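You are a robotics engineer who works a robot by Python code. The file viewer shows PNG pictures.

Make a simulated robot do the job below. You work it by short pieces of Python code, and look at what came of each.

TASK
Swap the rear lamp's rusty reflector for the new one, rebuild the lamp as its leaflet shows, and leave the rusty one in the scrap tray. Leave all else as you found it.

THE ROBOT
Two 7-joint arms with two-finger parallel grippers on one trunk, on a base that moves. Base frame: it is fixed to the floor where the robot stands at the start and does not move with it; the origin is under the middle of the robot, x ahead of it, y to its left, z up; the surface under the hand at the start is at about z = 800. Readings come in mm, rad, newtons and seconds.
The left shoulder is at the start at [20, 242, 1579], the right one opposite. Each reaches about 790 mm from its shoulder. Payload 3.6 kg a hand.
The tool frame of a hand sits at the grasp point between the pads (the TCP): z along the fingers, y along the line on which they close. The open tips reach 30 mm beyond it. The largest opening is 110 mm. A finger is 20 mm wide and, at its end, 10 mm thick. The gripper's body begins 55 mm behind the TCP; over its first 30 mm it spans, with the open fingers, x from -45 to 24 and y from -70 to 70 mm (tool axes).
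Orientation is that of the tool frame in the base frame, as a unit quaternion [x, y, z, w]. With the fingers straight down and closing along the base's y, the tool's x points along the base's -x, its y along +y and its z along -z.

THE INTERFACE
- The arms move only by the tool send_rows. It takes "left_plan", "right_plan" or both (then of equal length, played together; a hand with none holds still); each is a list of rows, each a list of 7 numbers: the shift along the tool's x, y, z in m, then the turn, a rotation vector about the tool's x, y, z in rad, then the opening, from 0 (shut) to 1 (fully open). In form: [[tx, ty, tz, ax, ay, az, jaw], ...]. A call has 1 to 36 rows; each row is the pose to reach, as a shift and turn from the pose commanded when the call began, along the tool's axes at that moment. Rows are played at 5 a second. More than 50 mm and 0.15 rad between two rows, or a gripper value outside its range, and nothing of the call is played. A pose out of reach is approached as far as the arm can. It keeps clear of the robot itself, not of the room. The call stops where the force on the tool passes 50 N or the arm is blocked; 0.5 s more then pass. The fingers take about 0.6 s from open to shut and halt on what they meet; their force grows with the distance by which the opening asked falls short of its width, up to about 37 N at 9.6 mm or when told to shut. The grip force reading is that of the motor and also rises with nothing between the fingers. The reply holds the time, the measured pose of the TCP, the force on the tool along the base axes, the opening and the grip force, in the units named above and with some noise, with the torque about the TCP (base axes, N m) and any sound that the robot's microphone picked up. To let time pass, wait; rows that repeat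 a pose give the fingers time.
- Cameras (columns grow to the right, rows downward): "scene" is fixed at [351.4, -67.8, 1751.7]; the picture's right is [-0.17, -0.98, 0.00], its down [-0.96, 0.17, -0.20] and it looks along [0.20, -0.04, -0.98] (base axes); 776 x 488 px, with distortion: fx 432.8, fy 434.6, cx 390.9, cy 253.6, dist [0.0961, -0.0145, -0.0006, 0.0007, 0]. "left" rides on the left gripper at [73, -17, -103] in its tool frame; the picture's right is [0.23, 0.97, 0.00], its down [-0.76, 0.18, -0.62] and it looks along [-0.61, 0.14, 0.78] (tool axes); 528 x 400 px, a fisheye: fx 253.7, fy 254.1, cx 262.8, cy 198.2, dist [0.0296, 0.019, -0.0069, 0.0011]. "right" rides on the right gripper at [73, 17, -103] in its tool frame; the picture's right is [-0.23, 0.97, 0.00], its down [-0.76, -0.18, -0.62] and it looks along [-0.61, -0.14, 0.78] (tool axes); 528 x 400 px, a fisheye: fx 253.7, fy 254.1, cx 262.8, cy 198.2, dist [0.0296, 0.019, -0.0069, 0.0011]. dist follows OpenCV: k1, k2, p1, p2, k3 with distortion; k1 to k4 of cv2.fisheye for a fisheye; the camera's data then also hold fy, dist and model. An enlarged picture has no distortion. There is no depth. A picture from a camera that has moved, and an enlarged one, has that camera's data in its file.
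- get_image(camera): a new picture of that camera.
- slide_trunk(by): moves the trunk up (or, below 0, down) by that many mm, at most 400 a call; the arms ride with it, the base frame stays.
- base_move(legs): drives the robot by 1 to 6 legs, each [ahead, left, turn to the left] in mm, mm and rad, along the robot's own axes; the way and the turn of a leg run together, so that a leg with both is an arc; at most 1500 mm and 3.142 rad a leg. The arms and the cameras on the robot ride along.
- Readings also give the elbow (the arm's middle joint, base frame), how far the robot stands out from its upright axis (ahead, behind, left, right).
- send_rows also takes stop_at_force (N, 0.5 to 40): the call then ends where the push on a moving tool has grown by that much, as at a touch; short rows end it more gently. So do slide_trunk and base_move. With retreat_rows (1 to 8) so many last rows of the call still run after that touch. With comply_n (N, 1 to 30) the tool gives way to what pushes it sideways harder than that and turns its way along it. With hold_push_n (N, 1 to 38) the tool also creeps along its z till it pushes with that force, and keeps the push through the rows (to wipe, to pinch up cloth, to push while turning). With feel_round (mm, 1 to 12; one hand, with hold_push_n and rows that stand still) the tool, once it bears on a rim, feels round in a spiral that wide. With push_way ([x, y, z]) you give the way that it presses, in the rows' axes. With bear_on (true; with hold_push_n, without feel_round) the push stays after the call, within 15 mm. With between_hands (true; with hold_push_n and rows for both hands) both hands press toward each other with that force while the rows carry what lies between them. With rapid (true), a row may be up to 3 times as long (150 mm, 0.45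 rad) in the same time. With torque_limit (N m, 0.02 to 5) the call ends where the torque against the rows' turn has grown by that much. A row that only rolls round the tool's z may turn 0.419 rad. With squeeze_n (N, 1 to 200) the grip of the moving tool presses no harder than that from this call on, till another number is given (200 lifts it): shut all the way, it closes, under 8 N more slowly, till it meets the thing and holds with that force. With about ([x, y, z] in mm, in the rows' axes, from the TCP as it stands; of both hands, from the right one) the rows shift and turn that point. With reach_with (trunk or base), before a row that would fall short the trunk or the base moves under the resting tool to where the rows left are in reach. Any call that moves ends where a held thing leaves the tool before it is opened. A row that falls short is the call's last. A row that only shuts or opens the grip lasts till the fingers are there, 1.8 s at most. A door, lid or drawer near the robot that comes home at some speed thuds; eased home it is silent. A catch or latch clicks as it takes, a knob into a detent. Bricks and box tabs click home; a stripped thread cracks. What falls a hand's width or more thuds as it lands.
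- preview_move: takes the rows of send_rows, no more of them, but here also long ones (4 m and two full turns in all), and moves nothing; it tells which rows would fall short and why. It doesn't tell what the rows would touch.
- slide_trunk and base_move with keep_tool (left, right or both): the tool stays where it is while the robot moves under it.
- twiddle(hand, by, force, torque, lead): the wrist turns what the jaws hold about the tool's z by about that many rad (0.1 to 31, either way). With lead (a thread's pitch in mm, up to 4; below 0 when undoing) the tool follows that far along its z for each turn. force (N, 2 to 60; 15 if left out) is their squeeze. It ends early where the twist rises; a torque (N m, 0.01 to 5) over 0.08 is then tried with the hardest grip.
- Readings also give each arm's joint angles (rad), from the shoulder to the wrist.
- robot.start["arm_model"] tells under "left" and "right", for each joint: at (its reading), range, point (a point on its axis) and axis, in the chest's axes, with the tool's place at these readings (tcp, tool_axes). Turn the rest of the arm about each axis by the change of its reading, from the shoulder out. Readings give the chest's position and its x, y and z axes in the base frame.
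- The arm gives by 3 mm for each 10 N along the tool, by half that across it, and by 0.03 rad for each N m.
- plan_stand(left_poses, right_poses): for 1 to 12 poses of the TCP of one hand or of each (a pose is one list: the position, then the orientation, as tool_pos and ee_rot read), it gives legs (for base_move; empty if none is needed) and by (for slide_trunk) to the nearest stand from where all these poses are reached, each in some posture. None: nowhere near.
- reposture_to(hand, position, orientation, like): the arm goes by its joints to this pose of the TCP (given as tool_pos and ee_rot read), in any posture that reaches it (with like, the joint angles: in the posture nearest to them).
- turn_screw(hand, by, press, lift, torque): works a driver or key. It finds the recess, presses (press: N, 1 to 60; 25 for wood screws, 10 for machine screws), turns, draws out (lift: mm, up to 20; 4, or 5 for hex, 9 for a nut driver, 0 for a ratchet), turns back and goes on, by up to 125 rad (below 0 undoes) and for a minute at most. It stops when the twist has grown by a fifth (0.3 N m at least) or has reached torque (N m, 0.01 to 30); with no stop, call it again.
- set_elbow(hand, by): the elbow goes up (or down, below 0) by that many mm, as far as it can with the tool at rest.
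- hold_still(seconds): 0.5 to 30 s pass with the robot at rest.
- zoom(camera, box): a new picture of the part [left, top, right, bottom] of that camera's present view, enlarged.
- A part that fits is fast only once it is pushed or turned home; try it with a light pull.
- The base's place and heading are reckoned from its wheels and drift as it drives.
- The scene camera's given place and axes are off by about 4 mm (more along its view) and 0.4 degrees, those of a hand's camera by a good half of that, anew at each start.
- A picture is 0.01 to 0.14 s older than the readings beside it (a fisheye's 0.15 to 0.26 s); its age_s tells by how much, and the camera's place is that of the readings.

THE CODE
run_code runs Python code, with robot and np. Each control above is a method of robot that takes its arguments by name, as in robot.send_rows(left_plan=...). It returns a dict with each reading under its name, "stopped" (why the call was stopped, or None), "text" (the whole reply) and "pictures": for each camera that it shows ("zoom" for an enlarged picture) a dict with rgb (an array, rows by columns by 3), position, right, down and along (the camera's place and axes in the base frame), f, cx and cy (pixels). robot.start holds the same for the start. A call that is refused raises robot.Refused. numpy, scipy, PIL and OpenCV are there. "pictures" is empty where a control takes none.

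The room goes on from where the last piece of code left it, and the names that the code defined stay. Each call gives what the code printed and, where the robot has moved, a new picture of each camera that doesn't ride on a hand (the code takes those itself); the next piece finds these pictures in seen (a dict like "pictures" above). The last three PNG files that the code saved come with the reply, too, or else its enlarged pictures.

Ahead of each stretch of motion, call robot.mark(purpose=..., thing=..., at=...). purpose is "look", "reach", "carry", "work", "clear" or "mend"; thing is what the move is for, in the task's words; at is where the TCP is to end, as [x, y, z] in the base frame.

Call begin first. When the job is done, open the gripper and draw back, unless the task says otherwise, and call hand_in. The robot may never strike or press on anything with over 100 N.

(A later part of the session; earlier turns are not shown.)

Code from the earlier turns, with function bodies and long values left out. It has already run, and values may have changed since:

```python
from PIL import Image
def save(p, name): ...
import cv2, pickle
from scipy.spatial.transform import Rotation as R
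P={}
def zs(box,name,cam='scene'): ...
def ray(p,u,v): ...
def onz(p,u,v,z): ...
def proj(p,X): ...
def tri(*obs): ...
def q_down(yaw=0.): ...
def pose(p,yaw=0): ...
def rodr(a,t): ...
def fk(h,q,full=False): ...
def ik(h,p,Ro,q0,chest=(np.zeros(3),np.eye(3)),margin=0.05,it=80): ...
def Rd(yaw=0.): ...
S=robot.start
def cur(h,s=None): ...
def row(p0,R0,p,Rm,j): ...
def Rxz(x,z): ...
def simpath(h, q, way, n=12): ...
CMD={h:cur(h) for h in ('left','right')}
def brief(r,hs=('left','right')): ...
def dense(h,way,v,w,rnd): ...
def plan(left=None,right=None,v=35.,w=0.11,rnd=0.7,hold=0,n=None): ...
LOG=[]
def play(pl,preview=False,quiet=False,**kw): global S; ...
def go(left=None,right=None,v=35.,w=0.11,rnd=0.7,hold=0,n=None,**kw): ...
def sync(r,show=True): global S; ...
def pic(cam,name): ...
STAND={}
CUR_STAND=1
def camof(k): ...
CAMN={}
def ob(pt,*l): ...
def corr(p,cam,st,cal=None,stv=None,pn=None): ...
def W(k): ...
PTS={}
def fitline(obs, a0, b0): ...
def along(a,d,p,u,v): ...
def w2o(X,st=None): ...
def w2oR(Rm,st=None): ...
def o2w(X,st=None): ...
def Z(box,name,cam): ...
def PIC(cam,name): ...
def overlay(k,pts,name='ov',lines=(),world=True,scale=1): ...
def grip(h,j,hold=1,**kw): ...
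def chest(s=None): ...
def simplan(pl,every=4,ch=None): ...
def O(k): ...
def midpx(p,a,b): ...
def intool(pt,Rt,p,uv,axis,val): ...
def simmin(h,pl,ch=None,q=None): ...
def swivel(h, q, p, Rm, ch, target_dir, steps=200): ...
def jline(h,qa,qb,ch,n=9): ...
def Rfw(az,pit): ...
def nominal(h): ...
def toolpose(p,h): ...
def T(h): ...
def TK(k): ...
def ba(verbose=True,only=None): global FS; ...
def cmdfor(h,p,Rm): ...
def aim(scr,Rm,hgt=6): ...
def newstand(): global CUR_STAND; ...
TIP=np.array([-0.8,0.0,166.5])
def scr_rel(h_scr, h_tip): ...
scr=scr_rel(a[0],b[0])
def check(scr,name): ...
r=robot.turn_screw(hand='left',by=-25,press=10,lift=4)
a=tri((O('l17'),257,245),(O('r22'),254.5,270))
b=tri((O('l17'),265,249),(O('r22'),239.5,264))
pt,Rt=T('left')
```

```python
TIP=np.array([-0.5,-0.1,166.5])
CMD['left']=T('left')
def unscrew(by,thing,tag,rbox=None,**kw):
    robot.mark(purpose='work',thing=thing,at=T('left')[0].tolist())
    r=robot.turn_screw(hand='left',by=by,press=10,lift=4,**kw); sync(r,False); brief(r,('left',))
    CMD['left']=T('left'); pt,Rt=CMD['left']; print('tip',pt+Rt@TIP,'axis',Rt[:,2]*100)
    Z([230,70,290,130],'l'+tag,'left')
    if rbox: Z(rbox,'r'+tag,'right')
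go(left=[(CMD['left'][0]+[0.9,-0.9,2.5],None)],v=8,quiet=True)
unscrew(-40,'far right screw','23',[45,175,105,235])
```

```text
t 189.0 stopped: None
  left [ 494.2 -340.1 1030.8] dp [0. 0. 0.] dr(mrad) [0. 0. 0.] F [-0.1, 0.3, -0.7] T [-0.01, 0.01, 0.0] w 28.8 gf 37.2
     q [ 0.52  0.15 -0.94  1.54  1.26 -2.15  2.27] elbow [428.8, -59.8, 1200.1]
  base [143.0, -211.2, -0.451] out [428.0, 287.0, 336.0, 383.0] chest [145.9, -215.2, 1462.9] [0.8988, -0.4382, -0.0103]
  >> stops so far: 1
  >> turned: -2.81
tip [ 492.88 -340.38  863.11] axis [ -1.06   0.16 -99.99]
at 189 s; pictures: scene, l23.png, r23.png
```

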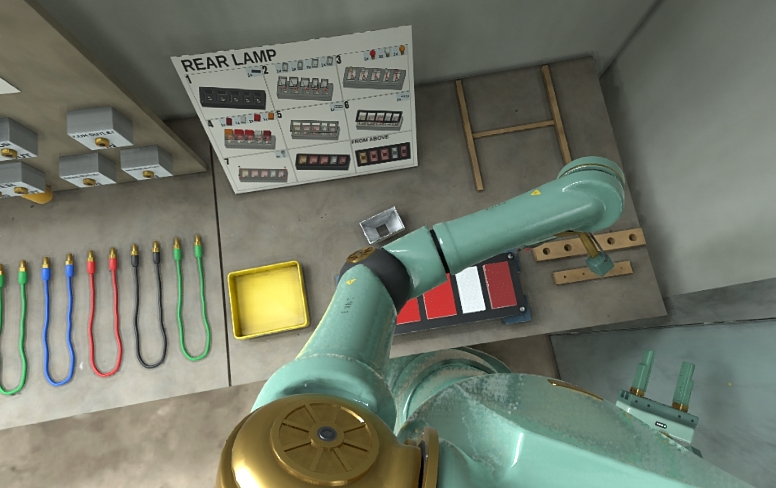

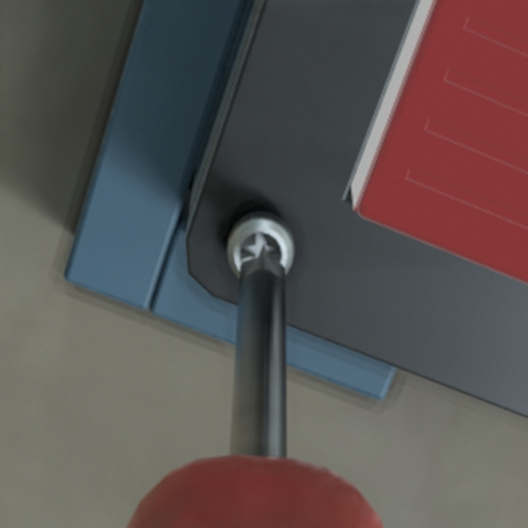

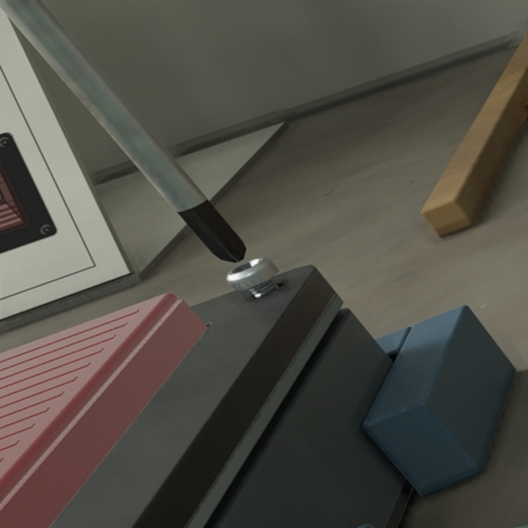

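```python
def height(k,uv,xy):
    a=np.r_[xy,850.]; return 850+along(a,np.array([0,0,1.]),O(k),*uv)
for k,uv in (('r20',(259,276)),('r22',(254.5,270)),('r23',(251,266))): print(k,height(k,uv,[494.3,-340.6]))
Z([70,200,84,214],'r24','right'); 
im=Image.fromarray(np.hstack([P[k]['rgb'][235:315,215:305] for k in ('r20','r22','r23')])); im.resize((im.width*4,im.height*4),Image.BICUBIC).save('cmp.png')
```

```text
r20 856.0025660743015
r22 857.7513171453659
r23 858.9323678503696
at 189 s; pictures: r24.png, cmp.png
```

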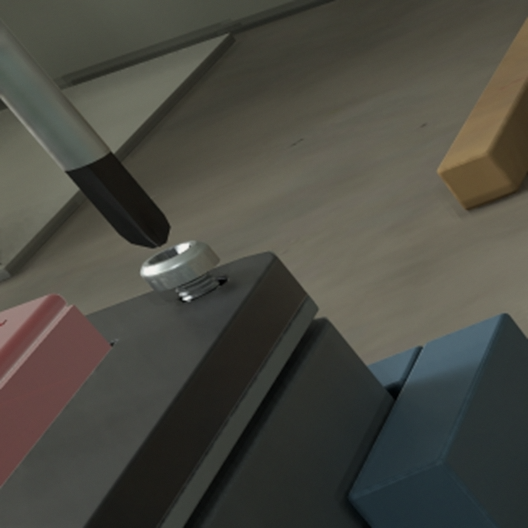

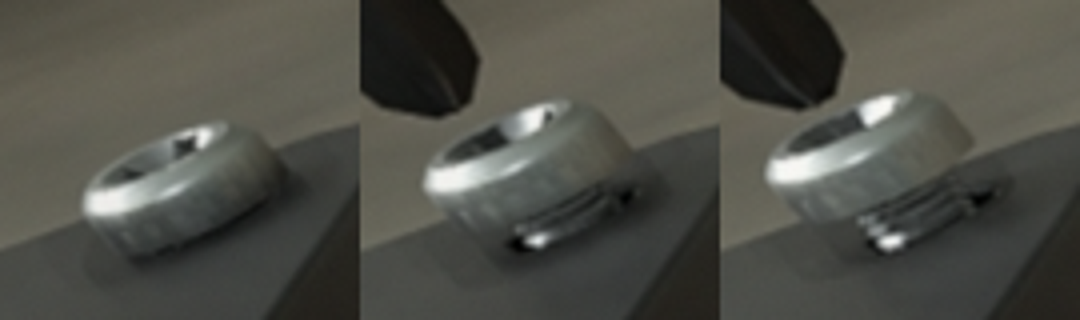

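```python
def rollrows(a0,a1,sh,jaw=0.0,step=0.40):
    n=int(np.ceil(abs(a1-a0)/step))+1
    u=np.linspace(0,1,n+1); inc=np.ones(n); inc[0]=inc[-1]=0.5; s=np.cumsum(inc)/inc.sum()
    return [[*map(float,sh),0.,0.,float(a0+(a1-a0)*x),jaw] for x in s]
def yawof(Rm): return np.arctan2(-Rm[1,0],-Rm[0,0])
def short(r,tag=''):
    pt,Rt=T('left'); print(tag,'t',r['time_s'],r['stopped'],'tip',pt+Rt@TIP,'ax',(Rt[:2,2]*100),'F',r['left_contact_force'],'Tz',r['left_ft_torque'][2],'q2,7',r['left_joint angles'][1],r['left_joint angles'][6],[l for l in r['text'].split('\n')[20:] if l and not l.startswith(('stops so','left joints','chest'))])
# upright first, with the tip over the screw
SCR=np.array([494.2,-340.6,860.3])
pt,Rt=T('left'); CMD['left']=(pt,Rt); Rv=Rd(yawof(Rt))
r0=row(pt,Rt,SCR+[0,0,4]-Rv@np.array([0,0,TIP[2]]),Rv,0.0)
rows=[r0]
for x in rollrows(0,4.71,[0,0,0]):
    rv=(R.from_rotvec(r0[3:6])*R.from_rotvec(x[3:6])).as_rotvec()
    if x[5]>np.pi-0.05 and rv[2]<0: rv=rv-2*np.pi*rv/np.linalg.norm(rv)
    rows.append(r0[:3]+rv.tolist()+[0.0])
last=rows[-1]; dn=(np.array(last[:3])+Rt.T@np.array([0,0,-0.005])).tolist()
rows+=[dn+last[3:]]
print(np.array(rows).round(4)[[0,1,2,8,9,10,-2,-1]].tolist())
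print(robot.preview_move(left_plan=rows)['text'])
```

```text
[[-0.0001, 0.0, -0.0012, 0.003, -0.0103, -0.0, 0.0], [-0.0001, 0.0, -0.0012, 0.002, -0.0105, 0.1962, 0.0], [-0.0001, 0.0, -0.0012, -0.0001, -0.0109, 0.5887, 0.0], [-0.0001, 0.0, -0.0012, -0.0147, -0.0059, 2.9437, 0.0], [-0.0001, 0.0, -0.0012, -0.0176, -0.0033, 3.3362, 0.0], [-0.0001, 0.0, -0.0012, -0.0209, 0.0002, 3.7287, 0.0], [-0.0001, 0.0, -0.0012, -0.0312, 0.0171, 4.7098, 0.0], [-0.0001, -0.0, 0.0038, -0.0312, 0.0171, 4.7098, 0.0]]
every row is in reach
at 189 s; pictures: scene
```

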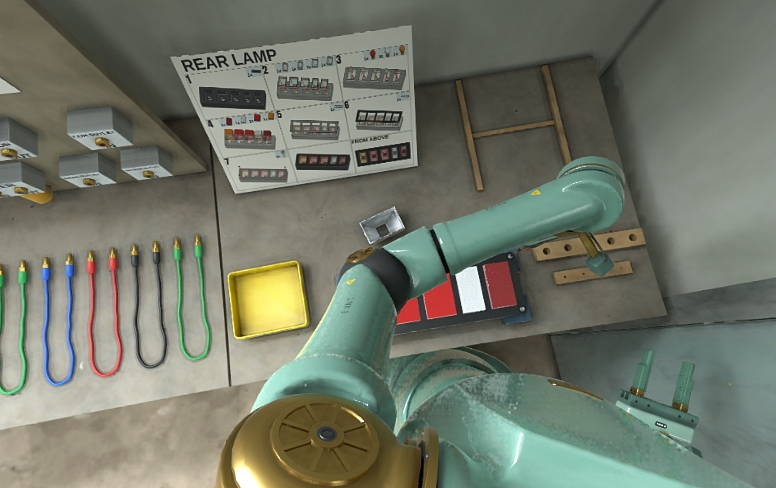

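```python
def back(SCR,ang,lift=4.0,sink=1.0):
    global S
    pt,Rt=CMD['left']; Rv=Rd(yawof(Rt))
    r0=row(pt,Rt,SCR+[0,0,lift+TIP[2]],Rv,0.0); rows=[r0]
    if abs(r0[2])>0.003: rows=[r0,r0]
    rv=r0[3:6]
    for x in (rollrows(0,ang,[0,0,0]) if ang else []):
        rv=(R.from_rotvec(r0[3:6])*R.from_rotvec(x[3:6])).as_rotvec()
        if abs(x[5])>np.pi-0.1 and rv[2]*x[5]<0: rv=rv-2*np.pi*rv/np.linalg.norm(rv)
        rv=rv.tolist(); rows.append(r0[:3]+rv+[0.0])
    rows+=[rows[-1],(np.array(r0[:3])+Rt.T@np.array([0,0,-(lift+sink)/1000])).tolist()+rv+[0.0]]
    r=robot.send_rows(left_plan=rows); S=r; LOG.append(r['text'])
    CMD['left']=(SCR+[0,0,TIP[2]-sink],Rv@rodr([0,0,1],ang)) if not r['stopped'] else T('left')
    short(r,'back'); return r
def stroke(ang,push=8,**kw):
    global S
    rows=[[0.]*7]*2+rollrows(0,ang,[0,0,0])
    r=robot.send_rows(left_plan=rows,hold_push_n=push,**kw); S=r; LOG.append(r['text'])
    pt,Rt=T('left'); p0,R0=CMD['left']
    CMD['left']=(np.r_[p0[:2],pt[2]],R0@rodr([0,0,1],ang)) if not r['stopped'] else (pt,Rt)
    short(r,'turn'); return r
back(SCR,4.71); Z([70,200,84,214],'r25','right')
r=stroke(-4.71); print(r['text']); Z([70,200,84,214],'r26','right');
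```

```text
back t 192.5 None tip [ 494.37 -339.1   859.46] ax [-0.06  0.35] F [-1.0, -0.6, 0.2] Tz 0.0 q2,7 0.278 -2.335 ['stands out: [453.0, 287.0, 366.0, 383.0]']
turn t 196.3 None tip [ 496.3  -340.84  860.35] ax [ 0.77 -0.04] F [0.0, 0.4, 10.1] Tz 0.0 q2,7 0.161 2.274 ['stands out: [426.0, 287.0, 338.0, 384.0]']
time_s: 196.3
left_tool_pos: [494.7, -340.7, 1027.1]
left_ee_rot: [-0.066, 0.998, 0.0, 0.003]
left_contact_force: [0.0, 0.4, 10.1]
left_ft_torque: [0.04, -0.07, 0.0]
left_gripper_width: 28.8
left_gripper_force: 37.1
left_joint angles: [0.534, 0.161, -0.97, 1.543, 1.243, -2.121, 2.274]
left_elbow: [434.2, -57.0, 1202.2]
right_tool_pos: [233.9, -548.7, 903.2]
right_ee_rot: [0.642, -0.158, 0.728, 0.179]
right_contact_force: [-0.2, -0.2, 0.1]
right_ft_torque: [0.01, 0.01, -0.01]
right_gripper_width: 54.5
right_gripper_force: 0.0
right_joint angles: [0.079, 0.344, -1.695, 0.67, -0.737, -2.121, 0.407]
right_elbow: [39.2, -521.1, 1161.4]
left joints allow a turn about the tool's z of: [5.236, -0.873]
trunk travel left (down, up): [-577.0, 186.0]
robot x, y, heading: [143.0, -211.2, -0.451]
stands out: [426.0, 287.0, 338.0, 384.0]
chest position: [145.4, -215.0, 1462.9]
chest axes: [[0.8988, -0.4382, -0.01], [0.4382, 0.8989, 0.0001], [0.0089, -0.0045, 1.0]]
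stops so far: 1
at 196 s; pictures: scene, r25.png, r26.png
```

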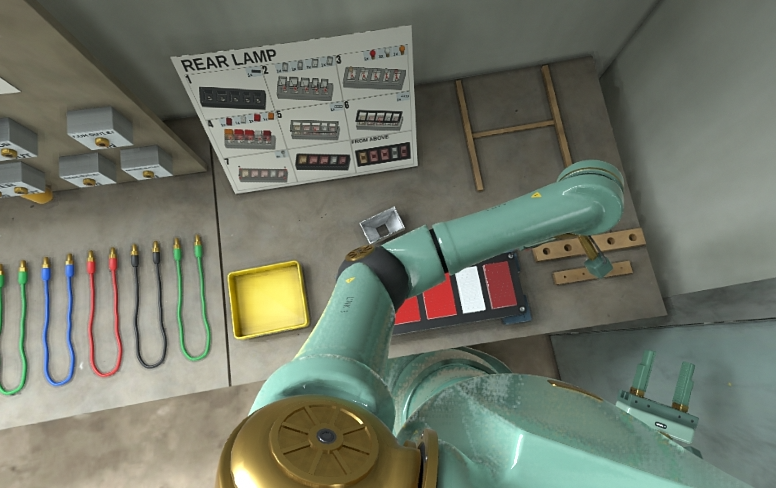

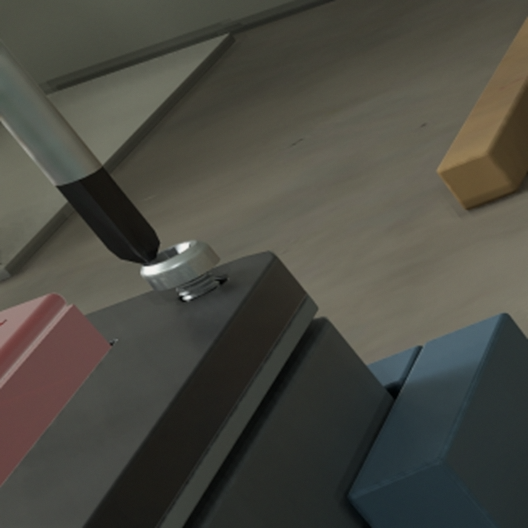

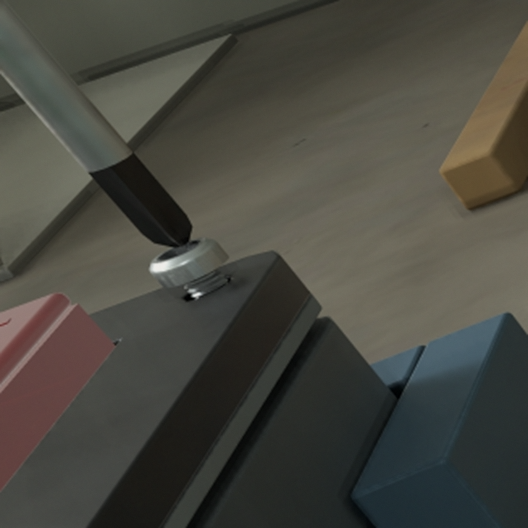

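```python
robot.mark(purpose='clear',thing='far right screw',at=(CMD['left'][0]+[0,0,8]).tolist())
go(left=[(CMD['left'][0]+[0,0,8],None)],v=8,quiet=True,hold=1); short(S)
Z([70,200,84,214],'r27','right'); Z([245,80,275,110],'l27','left')
def strip(keys,box,name='cmp',s=3):
    im=Image.fromarray(np.hstack([P[k]['rgb'][box[1]:box[3],box[0]:box[2]] for k in keys])); im.resize((im.width*s,im.height*s),Image.BICUBIC).save(name+'.png')
strip(['r24','r25','r26','r27'],(130,215,250,320))
```

```text
t 197.4 None tip [ 494.01 -339.89  865.55] ax [0.46 0.06] F [-0.2, 0.8, 0.3] Tz -0.01 q2,7 0.162 2.297 ['stands out: [425.0, 287.0, 339.0, 384.0]']
at 197 s; pictures: scene, r27.png, l27.png, cmp.png
```

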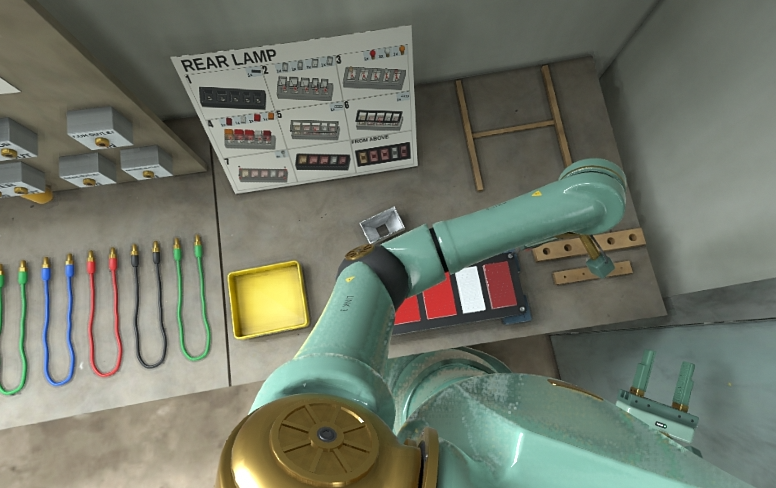

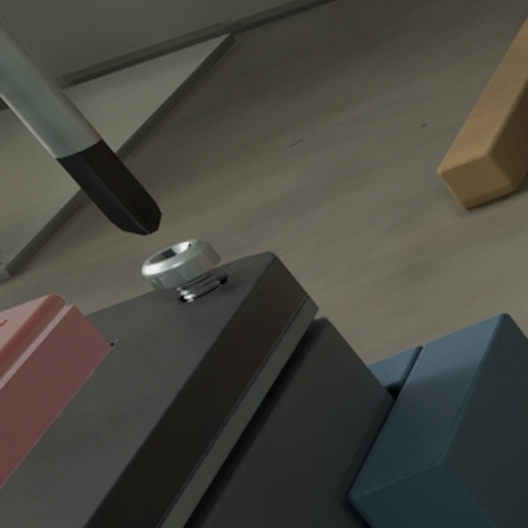

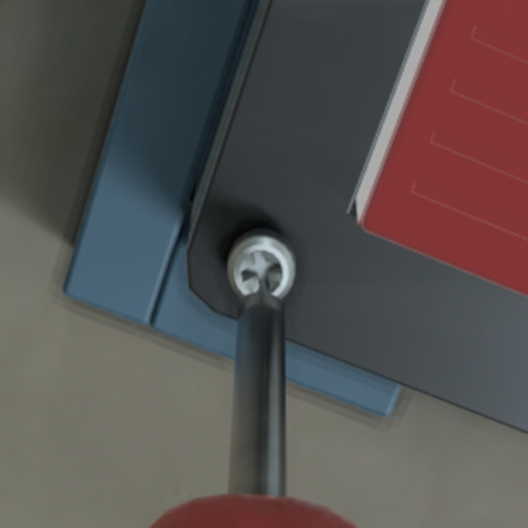

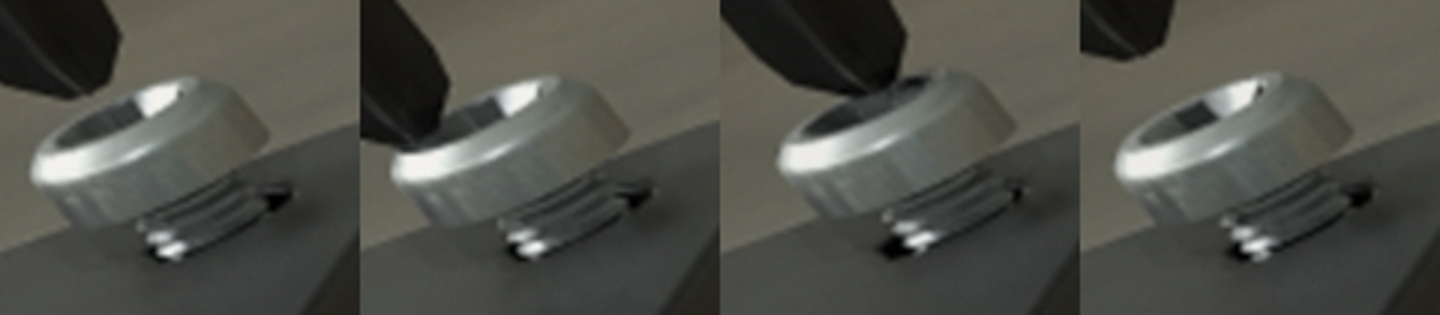

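```python
BOXL=[230,70,290,130]
def findhead(k,dbg=None):
    im=P[k]['rgb'].astype(np.float32); g=cv2.GaussianBlur(im.mean(2),(0,0),1.0)
    gx=cv2.Sobel(g,cv2.CV_32F,1,0)/8; gy=cv2.Sobel(g,cv2.CV_32F,0,1)/8
    from scipy.ndimage import map_coordinates as mc
    best=None; u0,v0=proj(TK(k),TIP)[0]
    th=np.radians(np.r_[np.arange(-125,126,5)])
    def score(u,v,r):
        dx=np.sin(th); dy=-np.cos(th); x=u[...,None]+r*dx; y=v[...,None]+r*dy-5.0*np.clip(np.cos(th),0,1)
        s=-(mc(gx,[y,x],order=1)*dx+mc(gy,[y,x],order=1)*dy)
        return np.sqrt(np.clip(s,0,None)).mean(-1)
    U,V=np.meshgrid(np.arange(u0-70,u0+71,1.),np.arange(v0-90,v0+50,1.))
    for r in (32.,33.,34.,35.):
        s=score(U,V,r); i=np.unravel_index(s.argmax(),s.shape)
        if best is None or s[i]>best[0]: best=(s[i],U[i],V[i],r)
    return best
for k,man in (('l11',(269,200)),('l12',(268,231)),('l14',(237.5,220)),('l16',(258,247)),('l16b',(266.5,235.5)),('l17',(257,245)),('l23',(261,248)),('l27',(262,268))):
    print(k,np.array(findhead(k)),man,proj(TK(k),TIP)[0])
```

```text
l11 [  4.51 267.26 203.15  32.  ] (269, 200) [265.26 249.15]
l12 [  4.65 267.26 235.15  32.  ] (268, 231) [265.26 249.15]
l14 [  4.58 237.26 225.15  32.  ] (237.5, 220) [265.26 249.15]
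l16 [  4.62 257.26 254.15  32.  ] (258, 247) [265.26 249.15]
l16b [  4.74 266.26 240.15  32.  ] (266.5, 235.5) [265.26 249.15]
l17 [  3.57 256.26 247.15  32.  ] (257, 245) [265.26 249.15]
l23 [  3.88 260.26 254.15  32.  ] (261, 248) [265.26 249.15]
l27 [  3.9  260.91 272.26  33.  ] (262, 268) [264.91 283.26]
at 197 s; pictures: none, as the robot has not moved
```

```python
NZ=[0]
def lookhead(zs_):
    NZ[0]+=1; k='h%d'%NZ[0]; p=robot.zoom(camera='left',box=BOXL)['pictures']['zoom']; P[k]=p; CAMN[k]='left'; STAND[k]=CUR_STAND
    s,u,v,r=findhead(k); X=onz(O(k),u+0.5,v-4.5,zs_); pt,Rt=toolpose(p,'left'); tip=pt+Rt@TIP
    return X,tip,s,k
def back(SCR,ang,lift=4.0,settle=2):
    global S
    pt,Rt=CMD['left']; Rv=Rd(yawof(Rt))
    r0=row(pt,Rt,SCR+[0,0,lift+TIP[2]],Rv,0.0); rows=[r0]
    if abs(r0[2])>0.003: rows=[r0,r0]
    rv=r0[3:6]
    for x in (rollrows(0,ang,[0,0,0]) if ang else []):
        rv=(R.from_rotvec(r0[3:6])*R.from_rotvec(x[3:6])).as_rotvec()
        if abs(x[5])>np.pi-0.1 and rv[2]*x[5]<0: rv=rv-2*np.pi*rv/np.linalg.norm(rv)
        rv=rv.tolist(); rows.append(r0[:3]+rv+[0.0])
    rows+=[rows[-1]]*settle
    r=robot.send_rows(left_plan=rows); S=r; LOG.append(r['text'])
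    CMD['left']=(SCR+[0,0,TIP[2]+lift],Rv@rodr([0,0,1],ang)) if not r['stopped'] else T('left')
    return r
def short(r,tag=''):
    pt,Rt=T('left'); print(tag,'t',r['time_s'],r['stopped'],'tip',pt+Rt@TIP,'ax',(Rt[:2,2]*100),'F',r['left_contact_force'],'T',r['left_ft_torque'],'q2,7',r['left_joint angles'][1],r['left_joint angles'][6],[l for l in r['text'].split('\n')[19:] if l and not l.startswith(('stops so','left joints','chest','stands','robot x','trunk tr'))])
def stroke(ang,d,push=6,pre=3,step=0.40,**kw):
    global S
    p0,R0=CMD['left']; sh=(R0.T@np.r_[d[:2],0]/1000); sh[2]=0
    rows=[[*map(float,sh),0.,0.,0.,0.]]*pre+rollrows(0,ang,sh,step=step)
    r=robot.send_rows(left_plan=rows,hold_push_n=push,**kw); S=r; LOG.append(r['text'])
    pt,Rt=T('left')
    CMD['left']=(np.r_[p0[:2]+d[:2],pt[2]-0.3*max(0,r['left_contact_force'][2])*0.6],R0@rodr([0,0,1],ang)) if not r['stopped'] else (pt,Rt)
    short(r,'turn'); return r
SCR=np.array([494.2,-340.6,860.5])
robot.mark(purpose='work',thing='far right screw',at=(SCR+[0,0,165]).tolist())
r=back(SCR,4.71); short(r,'back')
X,tip,s,k=lookhead(SCR[2]); print(X,tip,X-tip,s); save(P[k],'h.png'); Z([70,200,84,214],'r28','right')
```

```text
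back t 201.2 None tip [ 495.  -339.1  862. ] ax [-0.43  0.39] F [-0.1, -1.0, -1.3] T [0.0, 0.0, -0.01] q2,7 0.283 -2.335 []
[ 495.98 -341.51  860.5 ] [ 495.  -339.1  862. ] [ 0.99 -2.42 -1.5 ] 3.783522783907987
at 201 s; pictures: scene, h.png, r28.png
```

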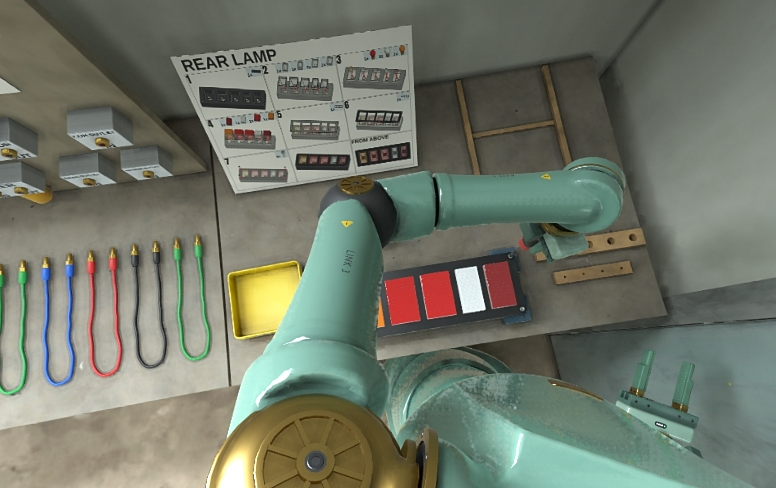

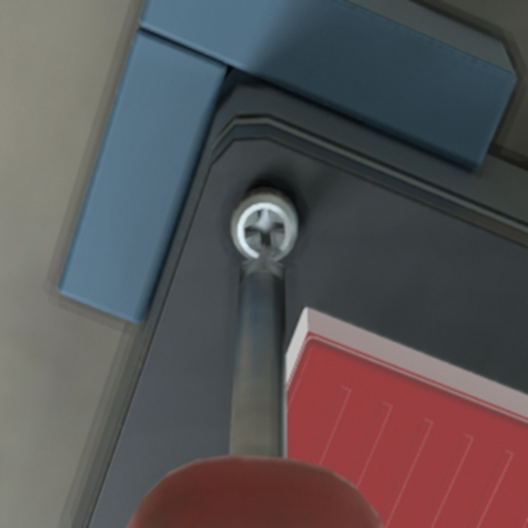

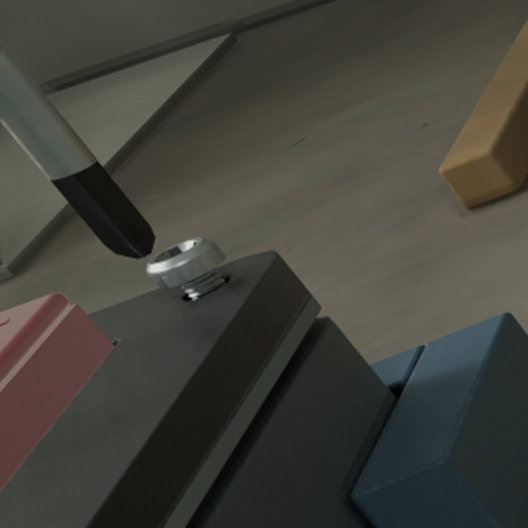

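```python
HO=[('l14',857.5),('l16',857.5),('l16b',857.5),('l17',859.2),('l23',860.3),('l27',860.5),('h1',860.5)]
def fitbias(HO):
    A=[];b=[]
    for k,z in HO:
        s,u,v,r=findhead(k); X=onz(O(k),u+0.5,v-4.5,z); pt,Rt=toolpose(P[k],'left')
        print(k,X,round(np.degrees(yawof(Rt))))
        A.append(np.c_[np.eye(2),-Rt[:2,:2]]); b.append(X[:2])
    A=np.vstack(A); b=np.concatenate(b); x=np.linalg.lstsq(A,b,rcond=None)[0]; print(x,(A@x-b)); return x
x=fitbias(HO)
```

```text
l14 [ 494.79 -339.91  857.5 ] -24
l16 [ 494.03 -341.49  857.5 ] -60
l16b [ 494.98 -340.46  857.5 ] -60
l17 [ 493.29 -341.11  859.2 ] 23
l23 [ 493.88 -340.68  860.3 ] 8
l27 [ 493.69 -340.57  860.5 ] 8
h1 [ 495.98 -341.51  860.5 ] 98
[ 494.85 -340.91   -0.71   -0.07] [-0.57 -0.65  0.52  1.23 -0.42  0.2   0.87 -0.03  0.26 -0.26  0.45 -0.37 -1.11 -0.12]
at 201 s; pictures: none, as the robot has not moved
```

```python
TIPT=np.array([-1.1,-0.1,166.5])
CMD['left']=(np.r_[CMD['left'][0][:2],T('left')[0][2]],CMD['left'][1])
try:
    r=stroke(-4.71,X-tip,push=6,pre=4,about=TIPT.tolist())
except robot.Refused as e: print('refused',e)
Z([70,200,84,214],'r29','right'); Z(BOXL,'l29','left'); strip(['r27','r28','r29'],(130,215,250,320))
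```

```text
turn t 205.3 stopped in row 17 (left hand): the held thing left the tool; the commanded pose is now the measured one tip [ 494.76 -341.37  853.58] ax [-0.01  0.78] F [0.4, 0.0, 0.2] T [0.02, -0.02, -0.04] q2,7 0.166 2.21 ['stopped in row 17 (left hand): the held thing left the tool; the commanded pose is now the measured one']
at 205 s; pictures: scene, r29.png, l29.png, cmp.png
```

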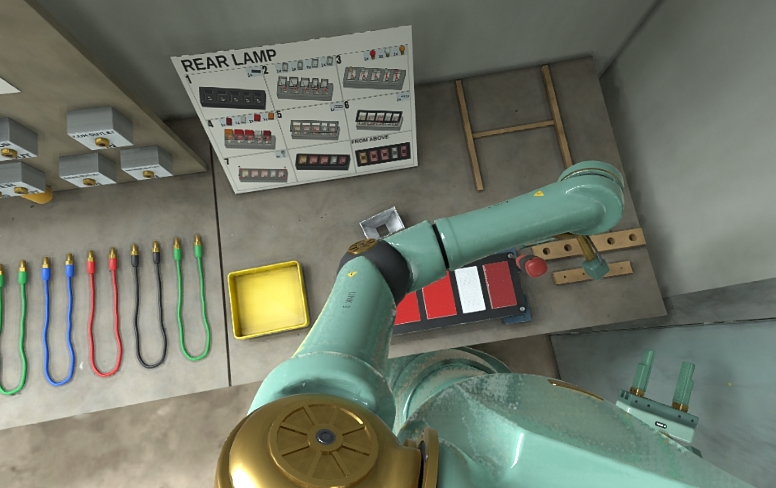

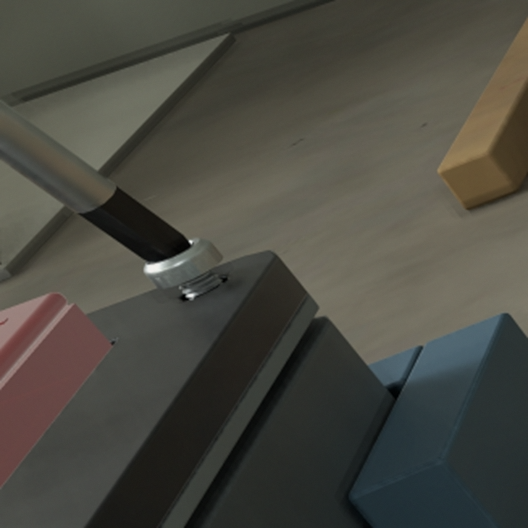

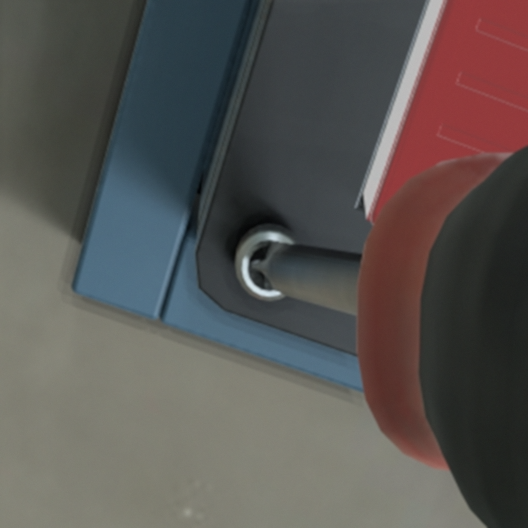

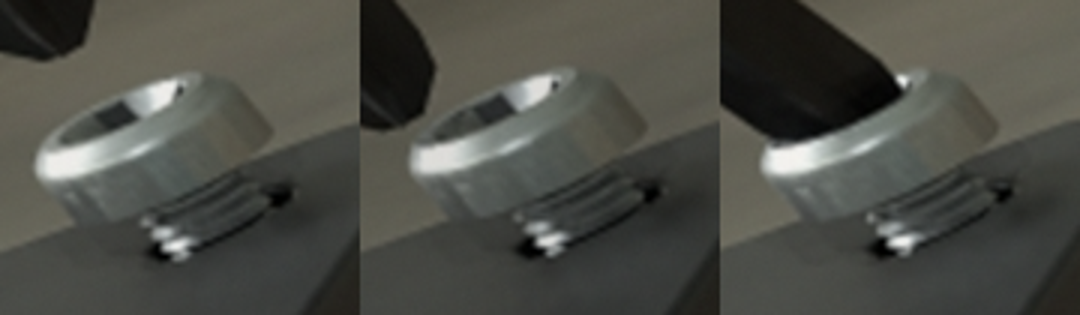

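```python
PIC('left','pl30'); PIC('right','pr30'); Z([490,215,620,310],'s30','scene'); brief(S)
```

```text
t 205.3 stopped: stopped in row 17 (left hand): the held thing left the tool; the commanded pose is now the measured one
  left [ 494.1 -343.6 1021. ] dp [-0.16 -0.99  0.92] dr(mrad) [ 0.  0. -3.] F [0.4, 0.0, 0.2] T [0.02, -0.02, -0.04] w 0.0 gf 19.9
     q [ 0.56  0.17 -1.02  1.51  1.25 -2.07  2.21] elbow [441.1, -61.9, 1207.6]
  right [ 234.1 -548.9  903.1] dp [-0.1  0.   0. ] dr(mrad) [ 1. -2.  2.] F [0.4, 0.0, 0.4] T [0.0, 0.04, -0.04] w 54.5 gf 0.2
     q [ 0.08  0.34 -1.7   0.66 -0.74 -2.12  0.41] elbow [38.0, -516.9, 1164.7]
  base [143.0, -211.2, -0.451] out [428.0, 287.0, 340.0, 382.0] chest [145.8, -215.2, 1463.6] [0.8988, -0.4382, -0.0102]
  >> left joints allow a turn about the tool's z of: [5.236, -1.047]
  >> stops so far: 1
  >> stopped in row 17 (left hand): the held thing left the tool; the commanded pose is now the measured one
at 205 s; pictures: pl30.png, pr30.png, s30.png
```

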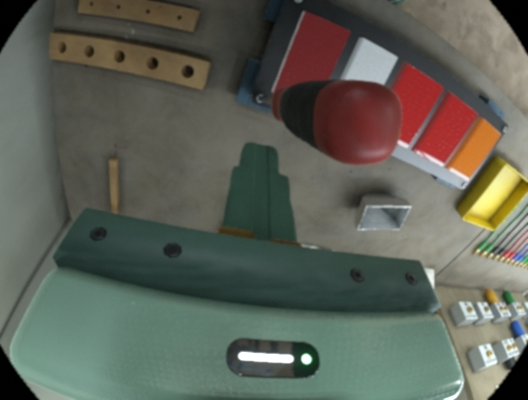

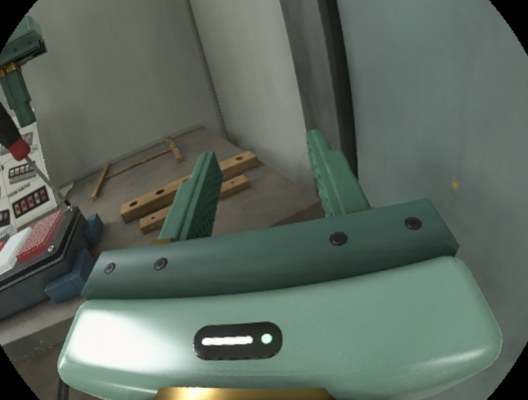

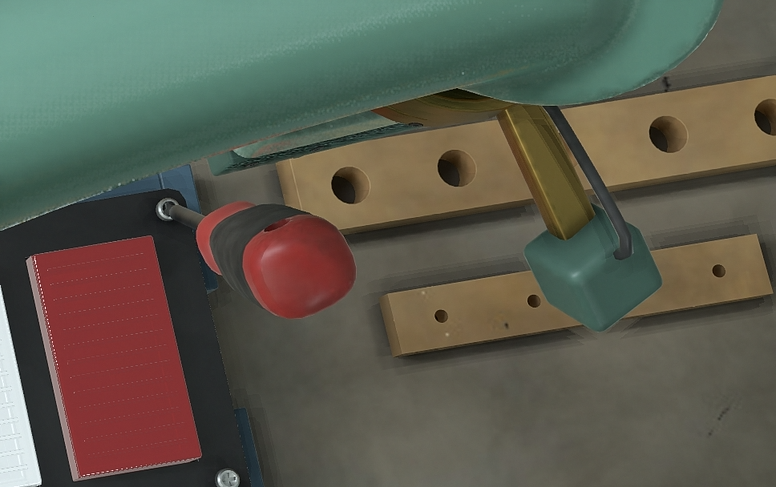

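```python
Z([240,55,420,185],'l31','left'); Z([0,100,100,225],'r31','right'); Z([500,240,560,290],'s31','scene');
```

```text
at 205 s; pictures: l31.png, r31.png, s31.png
```

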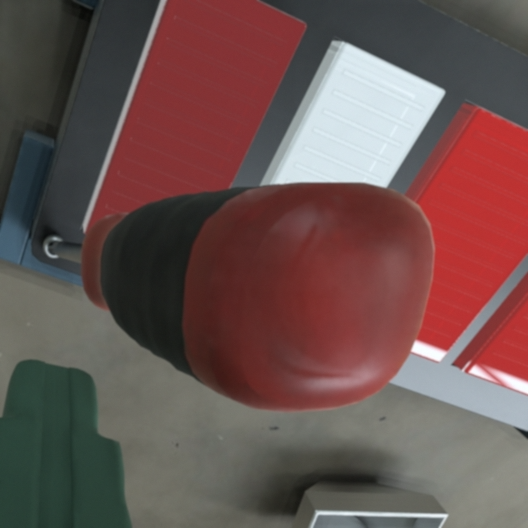

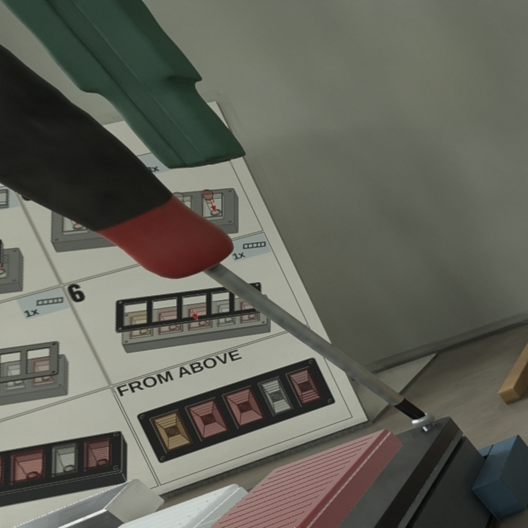

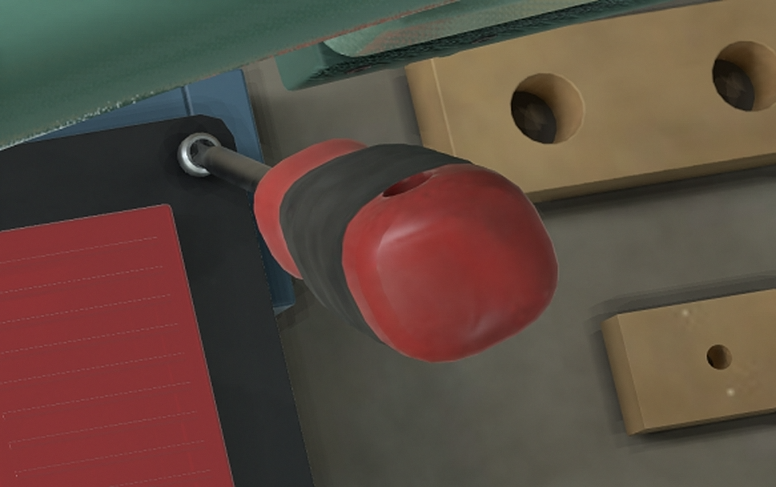

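```python
ob('sh0',('l15',355,211.5)); ob('sh1',('l15',279,229)); ob('sh2',('l15',205.5,246)); ob('sh3',('l15',134,262.5))
ob('bh0',('l15',450.5,331)); ob('bh1',('l15',369.5,347.5)); ob('bh2',('l15',291,363.5)); ob('bh3',('l15',215,379)); ob('bh4',('l15',141,393.5))
ob('FR',('l14',237.5,220),('r20',259,276))
ba(False)
wl,wr,ws=W('l31'),W('r31'),W('s31')
a,b,e=fitline([(wr,[(215,270),(400,404),midpx(wr,(99,230),(172,197)),midpx(wr,(0,172),(55,103))]),(wl,[(58,248),(82,253),midpx(wl,(115,215),(103,305)),midpx(wl,(270,185),(235,402))]),(ws,[(205,156),(255,176),midpx(ws,(350,141),(290,270)),midpx(ws,(480,164),(400,352))])],PTS['FR']+[0,0,1],[440,-325,1050])
d=(b-a)/np.linalg.norm(b-a); print(a,b,d,e,np.degrees(np.arccos(d[2])))
t1_=along(a,d,wr,*midpx(wr,(99,230),(172,197))); print('boundary t',t1_)
tipw=a+(t1_-128.4)*d; print('tip',tipw)
# hole direction
o,v=ray(ws,408,186); 
ts=np.linspace(600,800,2001); X=o+ts[:,None]*v; s_=(X-tipw)@d; i=np.argmin(abs(s_-193)); hv=X[i]-tipw-s_[i]*d; print('hole',hv,np.degrees(np.arctan2(hv[1],hv[0])))
c=[intool(tipw,Rxz([1,0,0],d),ws,uv,2,197) for uv in [(400,188),(470,165),(530,200),(557,265),(520,325),(440,361),(375,335),(343,255)]]; print(np.array(c))
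```

```text
rms 0.7 worst [(('FR', 'r16'), 2.7), (('FR', 'l11'), 2.4), (('FR', 'r20'), 1.8), (('FR', 'r9'), 1.6), (('tip', 'l2'), 1.5), (('nr2', 'l8'), 1.4)]
fing [ 9.34  1.31 29.61] [0.26 0.47 0.11 0.7  0.38 0.43 0.3  0.6  0.74 0.17]
{'scene': array([ 3.72, -1.45,  4.35,  2.67, -5.06, -7.65]), 'left': array([ 3.35,  0.31, -1.55, -0.42, -3.92,  3.15]), 'right': array([ 0.69,  2.86, -3.61,  1.98, -1.82, -0.45])}
{0: array([0., 0., 0.]), 1: array([-1.26, -3.77, -0.2 ]), 2: array([-2.31, -4.16, -0.04])}
[ 492.63 -344.63  858.77] [ 437.83 -323.22 1049.23] [-0.27  0.11  0.96] [ 0.09  0.61 -0.08  0.37  0.07  0.51  0.16  0.05  0.37  0.65  0.33  0.17] 17.165734059002045
boundary t 125.22830886969777
tip [ 493.5  -344.97  855.74]
hole [12.69  3.51  3.26] 15.463296898006082
[[ 13.68   5.4  197.  ]
 [ 15.37  -6.52 197.  ]
 [  7.76 -15.22 197.  ]
 [ -3.84 -17.8  197.  ]
 [-12.7  -10.2  197.  ]
 [-16.31   3.72 197.  ]
 [-10.01  13.53 197.  ]
 [  4.28  16.48 197.  ]]
at 205 s; pictures: none, as the robot has not moved
```

```python
tip_o=w2o(tipw); d_o=w2oR(np.eye(3))@d
xh=np.array([np.cos(np.radians(13)),np.sin(np.radians(13)),0]); Rf=Rxz([1,0,0],d_o); hole_dir=Rf@xh
RG=Rxz(-hole_dir,-d_o); pG=tip_o+166.5*d_o
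print(pG,RG)
CMD['left']=T('left'); p0,R0=CMD['left']; print('now in goal frame',RG.T@(p0-pG))
def boxdist(X,lo,hi): return np.linalg.norm(np.maximum(0,np.maximum(np.array(lo)-X,X-np.array(hi))),axis=1)
def clear(p,Rm,w):
    X=(tip_o+np.linspace(105,190,18)[:,None]*d_o-p)@Rm
    f=min(boxdist(X,[-10,w/2,-55],[10,w/2+16,30]).min(),boxdist(X,[-10,-w/2-16,-55],[10,-w/2,30]).min())
    return round(f-18,1),round(boxdist(X,[-45,-70,-120],[24,70,-55]).min()-18,1),round(boxdist(X,[50,-40,-130],[100,5,-80]).min()-18,1)
pre=pG+RG@np.array([-42,0,-8.])
pl=plan(left=[(pre,RG,0.6),(pG+RG@np.array([-6,0,-6.]),RG,0.6)],v=12,w=0.06,rnd=0.5,hold=1)
pl['left']=[(p0,R0,0.6)]*2+pl['left']
for p,Rm,j in pl['left']: print(p,clear(p,Rm,66))
simplan(pl,5); play(pl,preview=True)
```

```text
[ 450.04 -322.91 1014.82] [[-0.94 -0.22  0.27]
 [-0.25  0.96 -0.11]
 [-0.24 -0.17 -0.96]]
now in goal frame [-37.7  -29.39   9.25]
[ 494.26 -342.61 1020.08] (np.float64(10.7), np.float64(27.4), np.float64(48.4))
[ 494.26 -342.61 1020.08] (np.float64(10.7), np.float64(27.4), np.float64(48.4))
[ 493.99 -341.41 1020.56] (np.float64(11.2), np.float64(27.0), np.float64(48.0))
[ 493.11 -337.52 1022.12] (np.float64(12.8), np.float64(25.8), np.float64(46.7))
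[ 492.07 -332.94 1023.96] (np.float64(15.0), np.float64(24.9), np.float64(45.7))
[ 491.08 -328.58 1025.7 ] (np.float64(17.3), np.float64(24.4), np.float64(45.2))
[ 490.09 -324.23 1027.45] (np.float64(19.8), np.float64(24.2), np.float64(45.2))
[ 489.05 -319.63 1029.29] (np.float64(22.7), np.float64(24.3), np.float64(45.6))
[ 487.9  -315.12 1031.08] (np.float64(25.4), np.float64(24.7), np.float64(46.3))
[ 484.31 -312.88 1031.38] (np.float64(25.3), np.float64(23.8), np.float64(47.2))
[ 475.75 -314.63 1028.94] (np.float64(20.4), np.float64(21.2), np.float64(49.0))
[ 465.44 -317.53 1025.65] (np.float64(16.1), np.float64(20.2), np.float64(52.6))
[ 456.7  -319.99 1022.86] (np.float64(15.0), np.float64(19.7), np.float64(56.9))
[ 454.01 -320.75 1022.  ] (np.float64(15.0), np.float64(19.5), np.float64(58.4))
[ 454.01 -320.75 1022.  ] (np.float64(15.0), np.float64(19.5), np.float64(58.4))
left 0 [ 494. -343. 1020.] [ 0.56  0.16 -1.02  1.5   1.25 -2.07  2.21] el [ 440.  -60. 1206.] 0.0
left 5 [ 491. -329. 1026.] [ 0.5   0.24 -1.04  1.67  1.1  -2.03  2.32] el [ 433.  -32. 1198.] 0.0
left 10 [ 476. -315. 1029.] [ 0.41  0.29 -1.1   1.83  0.88 -2.    2.47] el [ 417.   -6. 1187.] 0.0
left 14 [ 454. -321. 1022.] [ 0.39  0.26 -1.13  1.82  0.84 -2.01  2.5 ] el [ 405.  -12. 1181.] 0.0
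15 rows every row is in reach
at 205 s; pictures: scene
```

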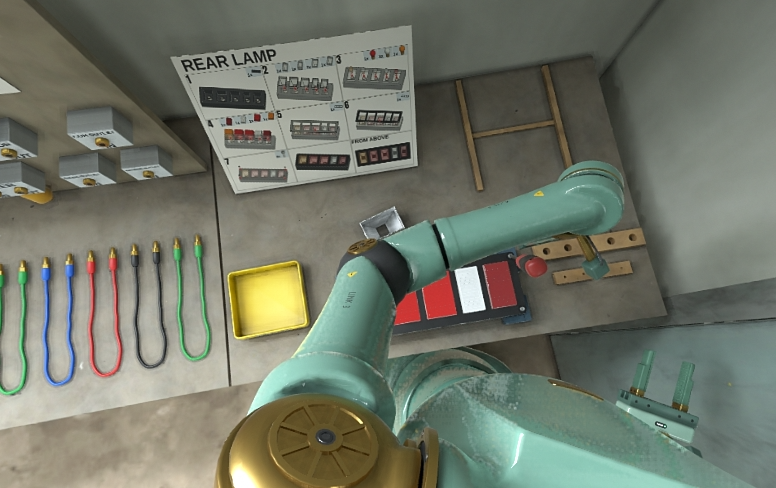

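```python
pl=plan(left=[(pre,RG,0.6),(pG,RG,0.6)],v=14,w=0.07,rnd=0.5,hold=1)
pl['left']=[(p0,R0,0.6)]*1+pl['left']
robot.mark(purpose='mend',thing='screwdriver',at=pG.tolist())
play(pl)
PIC('left','pl32'); Z([0,60,110,225],'r32','right'); Z([180,60,340,250],'l32','left');
```

```text
t 208.5 stopped: None
  left [ 448.8 -322.7 1015.2] dp [-1.24  0.21  0.38] dr(mrad) [ 4.  1. -1.] F [0.2, 0.0, 0.2] T [-0.04, -0.06, 0.01] w 65.9 gf 0.1
     q [ 0.37  0.24 -1.13  1.8   0.81 -2.    2.49] elbow [400.4, -17.6, 1177.1]
  base [143.0, -211.2, -0.451] out [365.0, 287.0, 354.0, 382.0] chest [146.3, -215.5, 1464.1] [0.8988, -0.4382, -0.0101]
  >> left joints allow a turn about the tool's z of: [6.283, -0.873]
  >> stops so far: 1
at 209 s; pictures: scene, pl32.png, r32.png, l32.png
```

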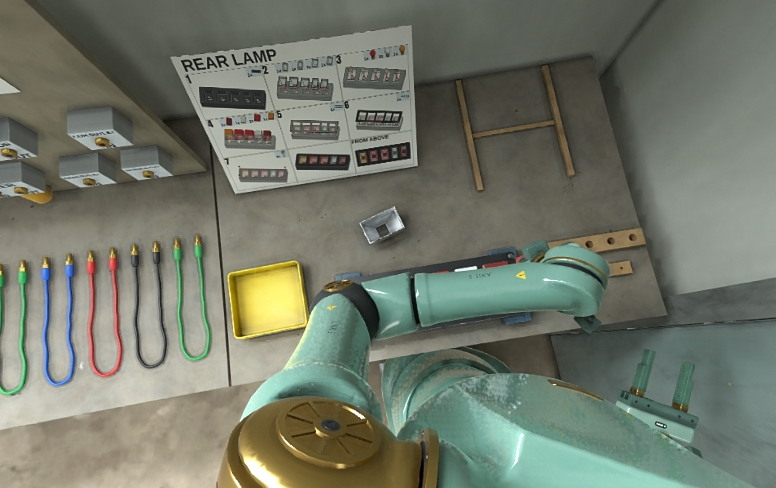

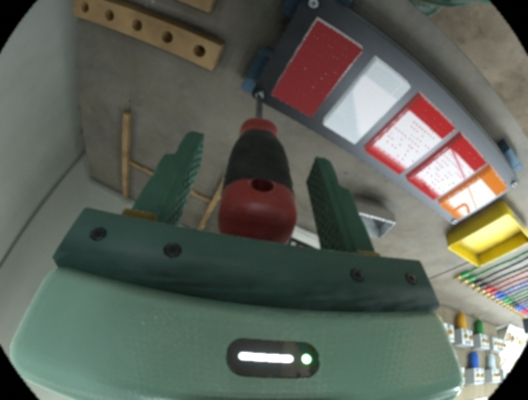

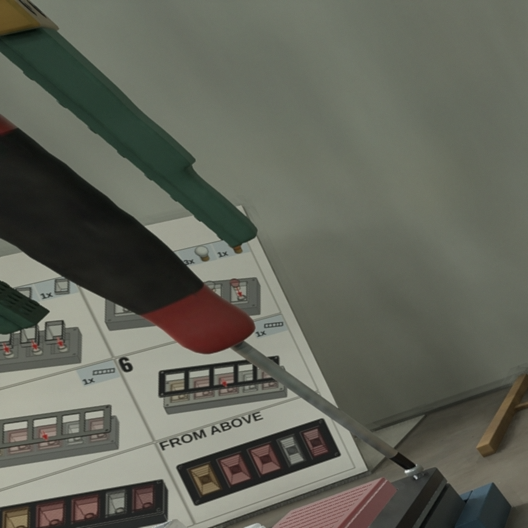

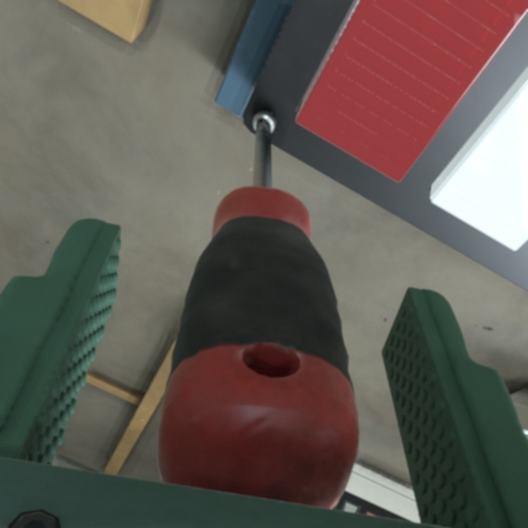

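```python
k=TK('l32'); z3=np.zeros(3); I=np.eye(3)
print('hole',intool(z3,I,k,(271,360),2,-27))
print('boundary',intool(z3,I,k,(265,343),2,-23.8),'collar boundary',intool(z3,I,k,(262,217),2,38.1))
print('screw',intool(z3,I,k,(263.5,124),2,163.5))
print('mid',intool(z3,I,k,midpx(k,(163,400),(357,420)),0,0),intool(z3,I,k,midpx(k,(214,225),(311,232)),0,0))
k=TK('lf1'); print('before: boundary',intool(z3,I,k,(262,367),2,-23.8),'collar boundary',intool(z3,I,k,(262,161),2,38.1))
wr=O('r32'); pt,Rt=T('left')
for uv in [midpx(wr,(143,314),(204,283)),(242,347),(395,455)]: print(intool(pt,Rt,wr,uv,0,0),intool(pt,Rt,wr,uv,1,0))
```

```text
hole [ 20.48  -1.87 -27.  ]
boundary [ 21.17  -2.98 -23.8 ] collar boundary [14.99 -2.98 38.1 ]
screw [  1.13  -1.11 163.5 ]
mid [  0.     0.67 -14.3 ] [ 0.    0.06 65.96]
before: boundary [ 18.21  -2.59 -23.8 ] collar boundary [12.97 -2.2  38.1 ]
[ 0.   -0.85 38.9 ] [-3.08  0.   39.37]
[ 0.   -0.79 66.27] [-2.87  0.   66.93]
[ -0.    -1.75 150.22] [ -6.41   0.   153.16]
at 209 s; pictures: none, as the robot has not moved
```

```python
p,Rm=CMD['left']
p2=p+Rm@np.array([2.8,0.3,0]); R2=Rm@R.from_rotvec([0,-0.009,0]).as_matrix()
play({'left':[(p2,R2,0.6),(p2,R2,0.6),(p2,R2,0.0),(p2,R2,0.0),(p2,R2,0.0)]})
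Z([180,60,340,250],'l33','left'); Z([70,200,84,214],'r33','right');
```

```text
t 209.9 stopped: None
  left [ 446.4 -323.7 1016.4] dp [-0.95 -0.37  2.3 ] dr(mrad) [ 3.  2. -4.] F [0.0, 0.6, 0.9] T [0.03, -0.01, 0.01] w 32.1 gf 36.8
     q [ 0.36  0.24 -1.14  1.8   0.8  -2.    2.5 ] elbow [401.1, -14.5, 1179.5]
  base [143.0, -211.2, -0.451] out [356.0, 287.0, 353.0, 382.0] chest [146.3, -215.3, 1464.1] [0.8988, -0.4382, -0.0101]
  >> left joints allow a turn about the tool's z of: [6.283, -0.873]
  >> stops so far: 1
at 210 s; pictures: scene, l33.png, r33.png
```

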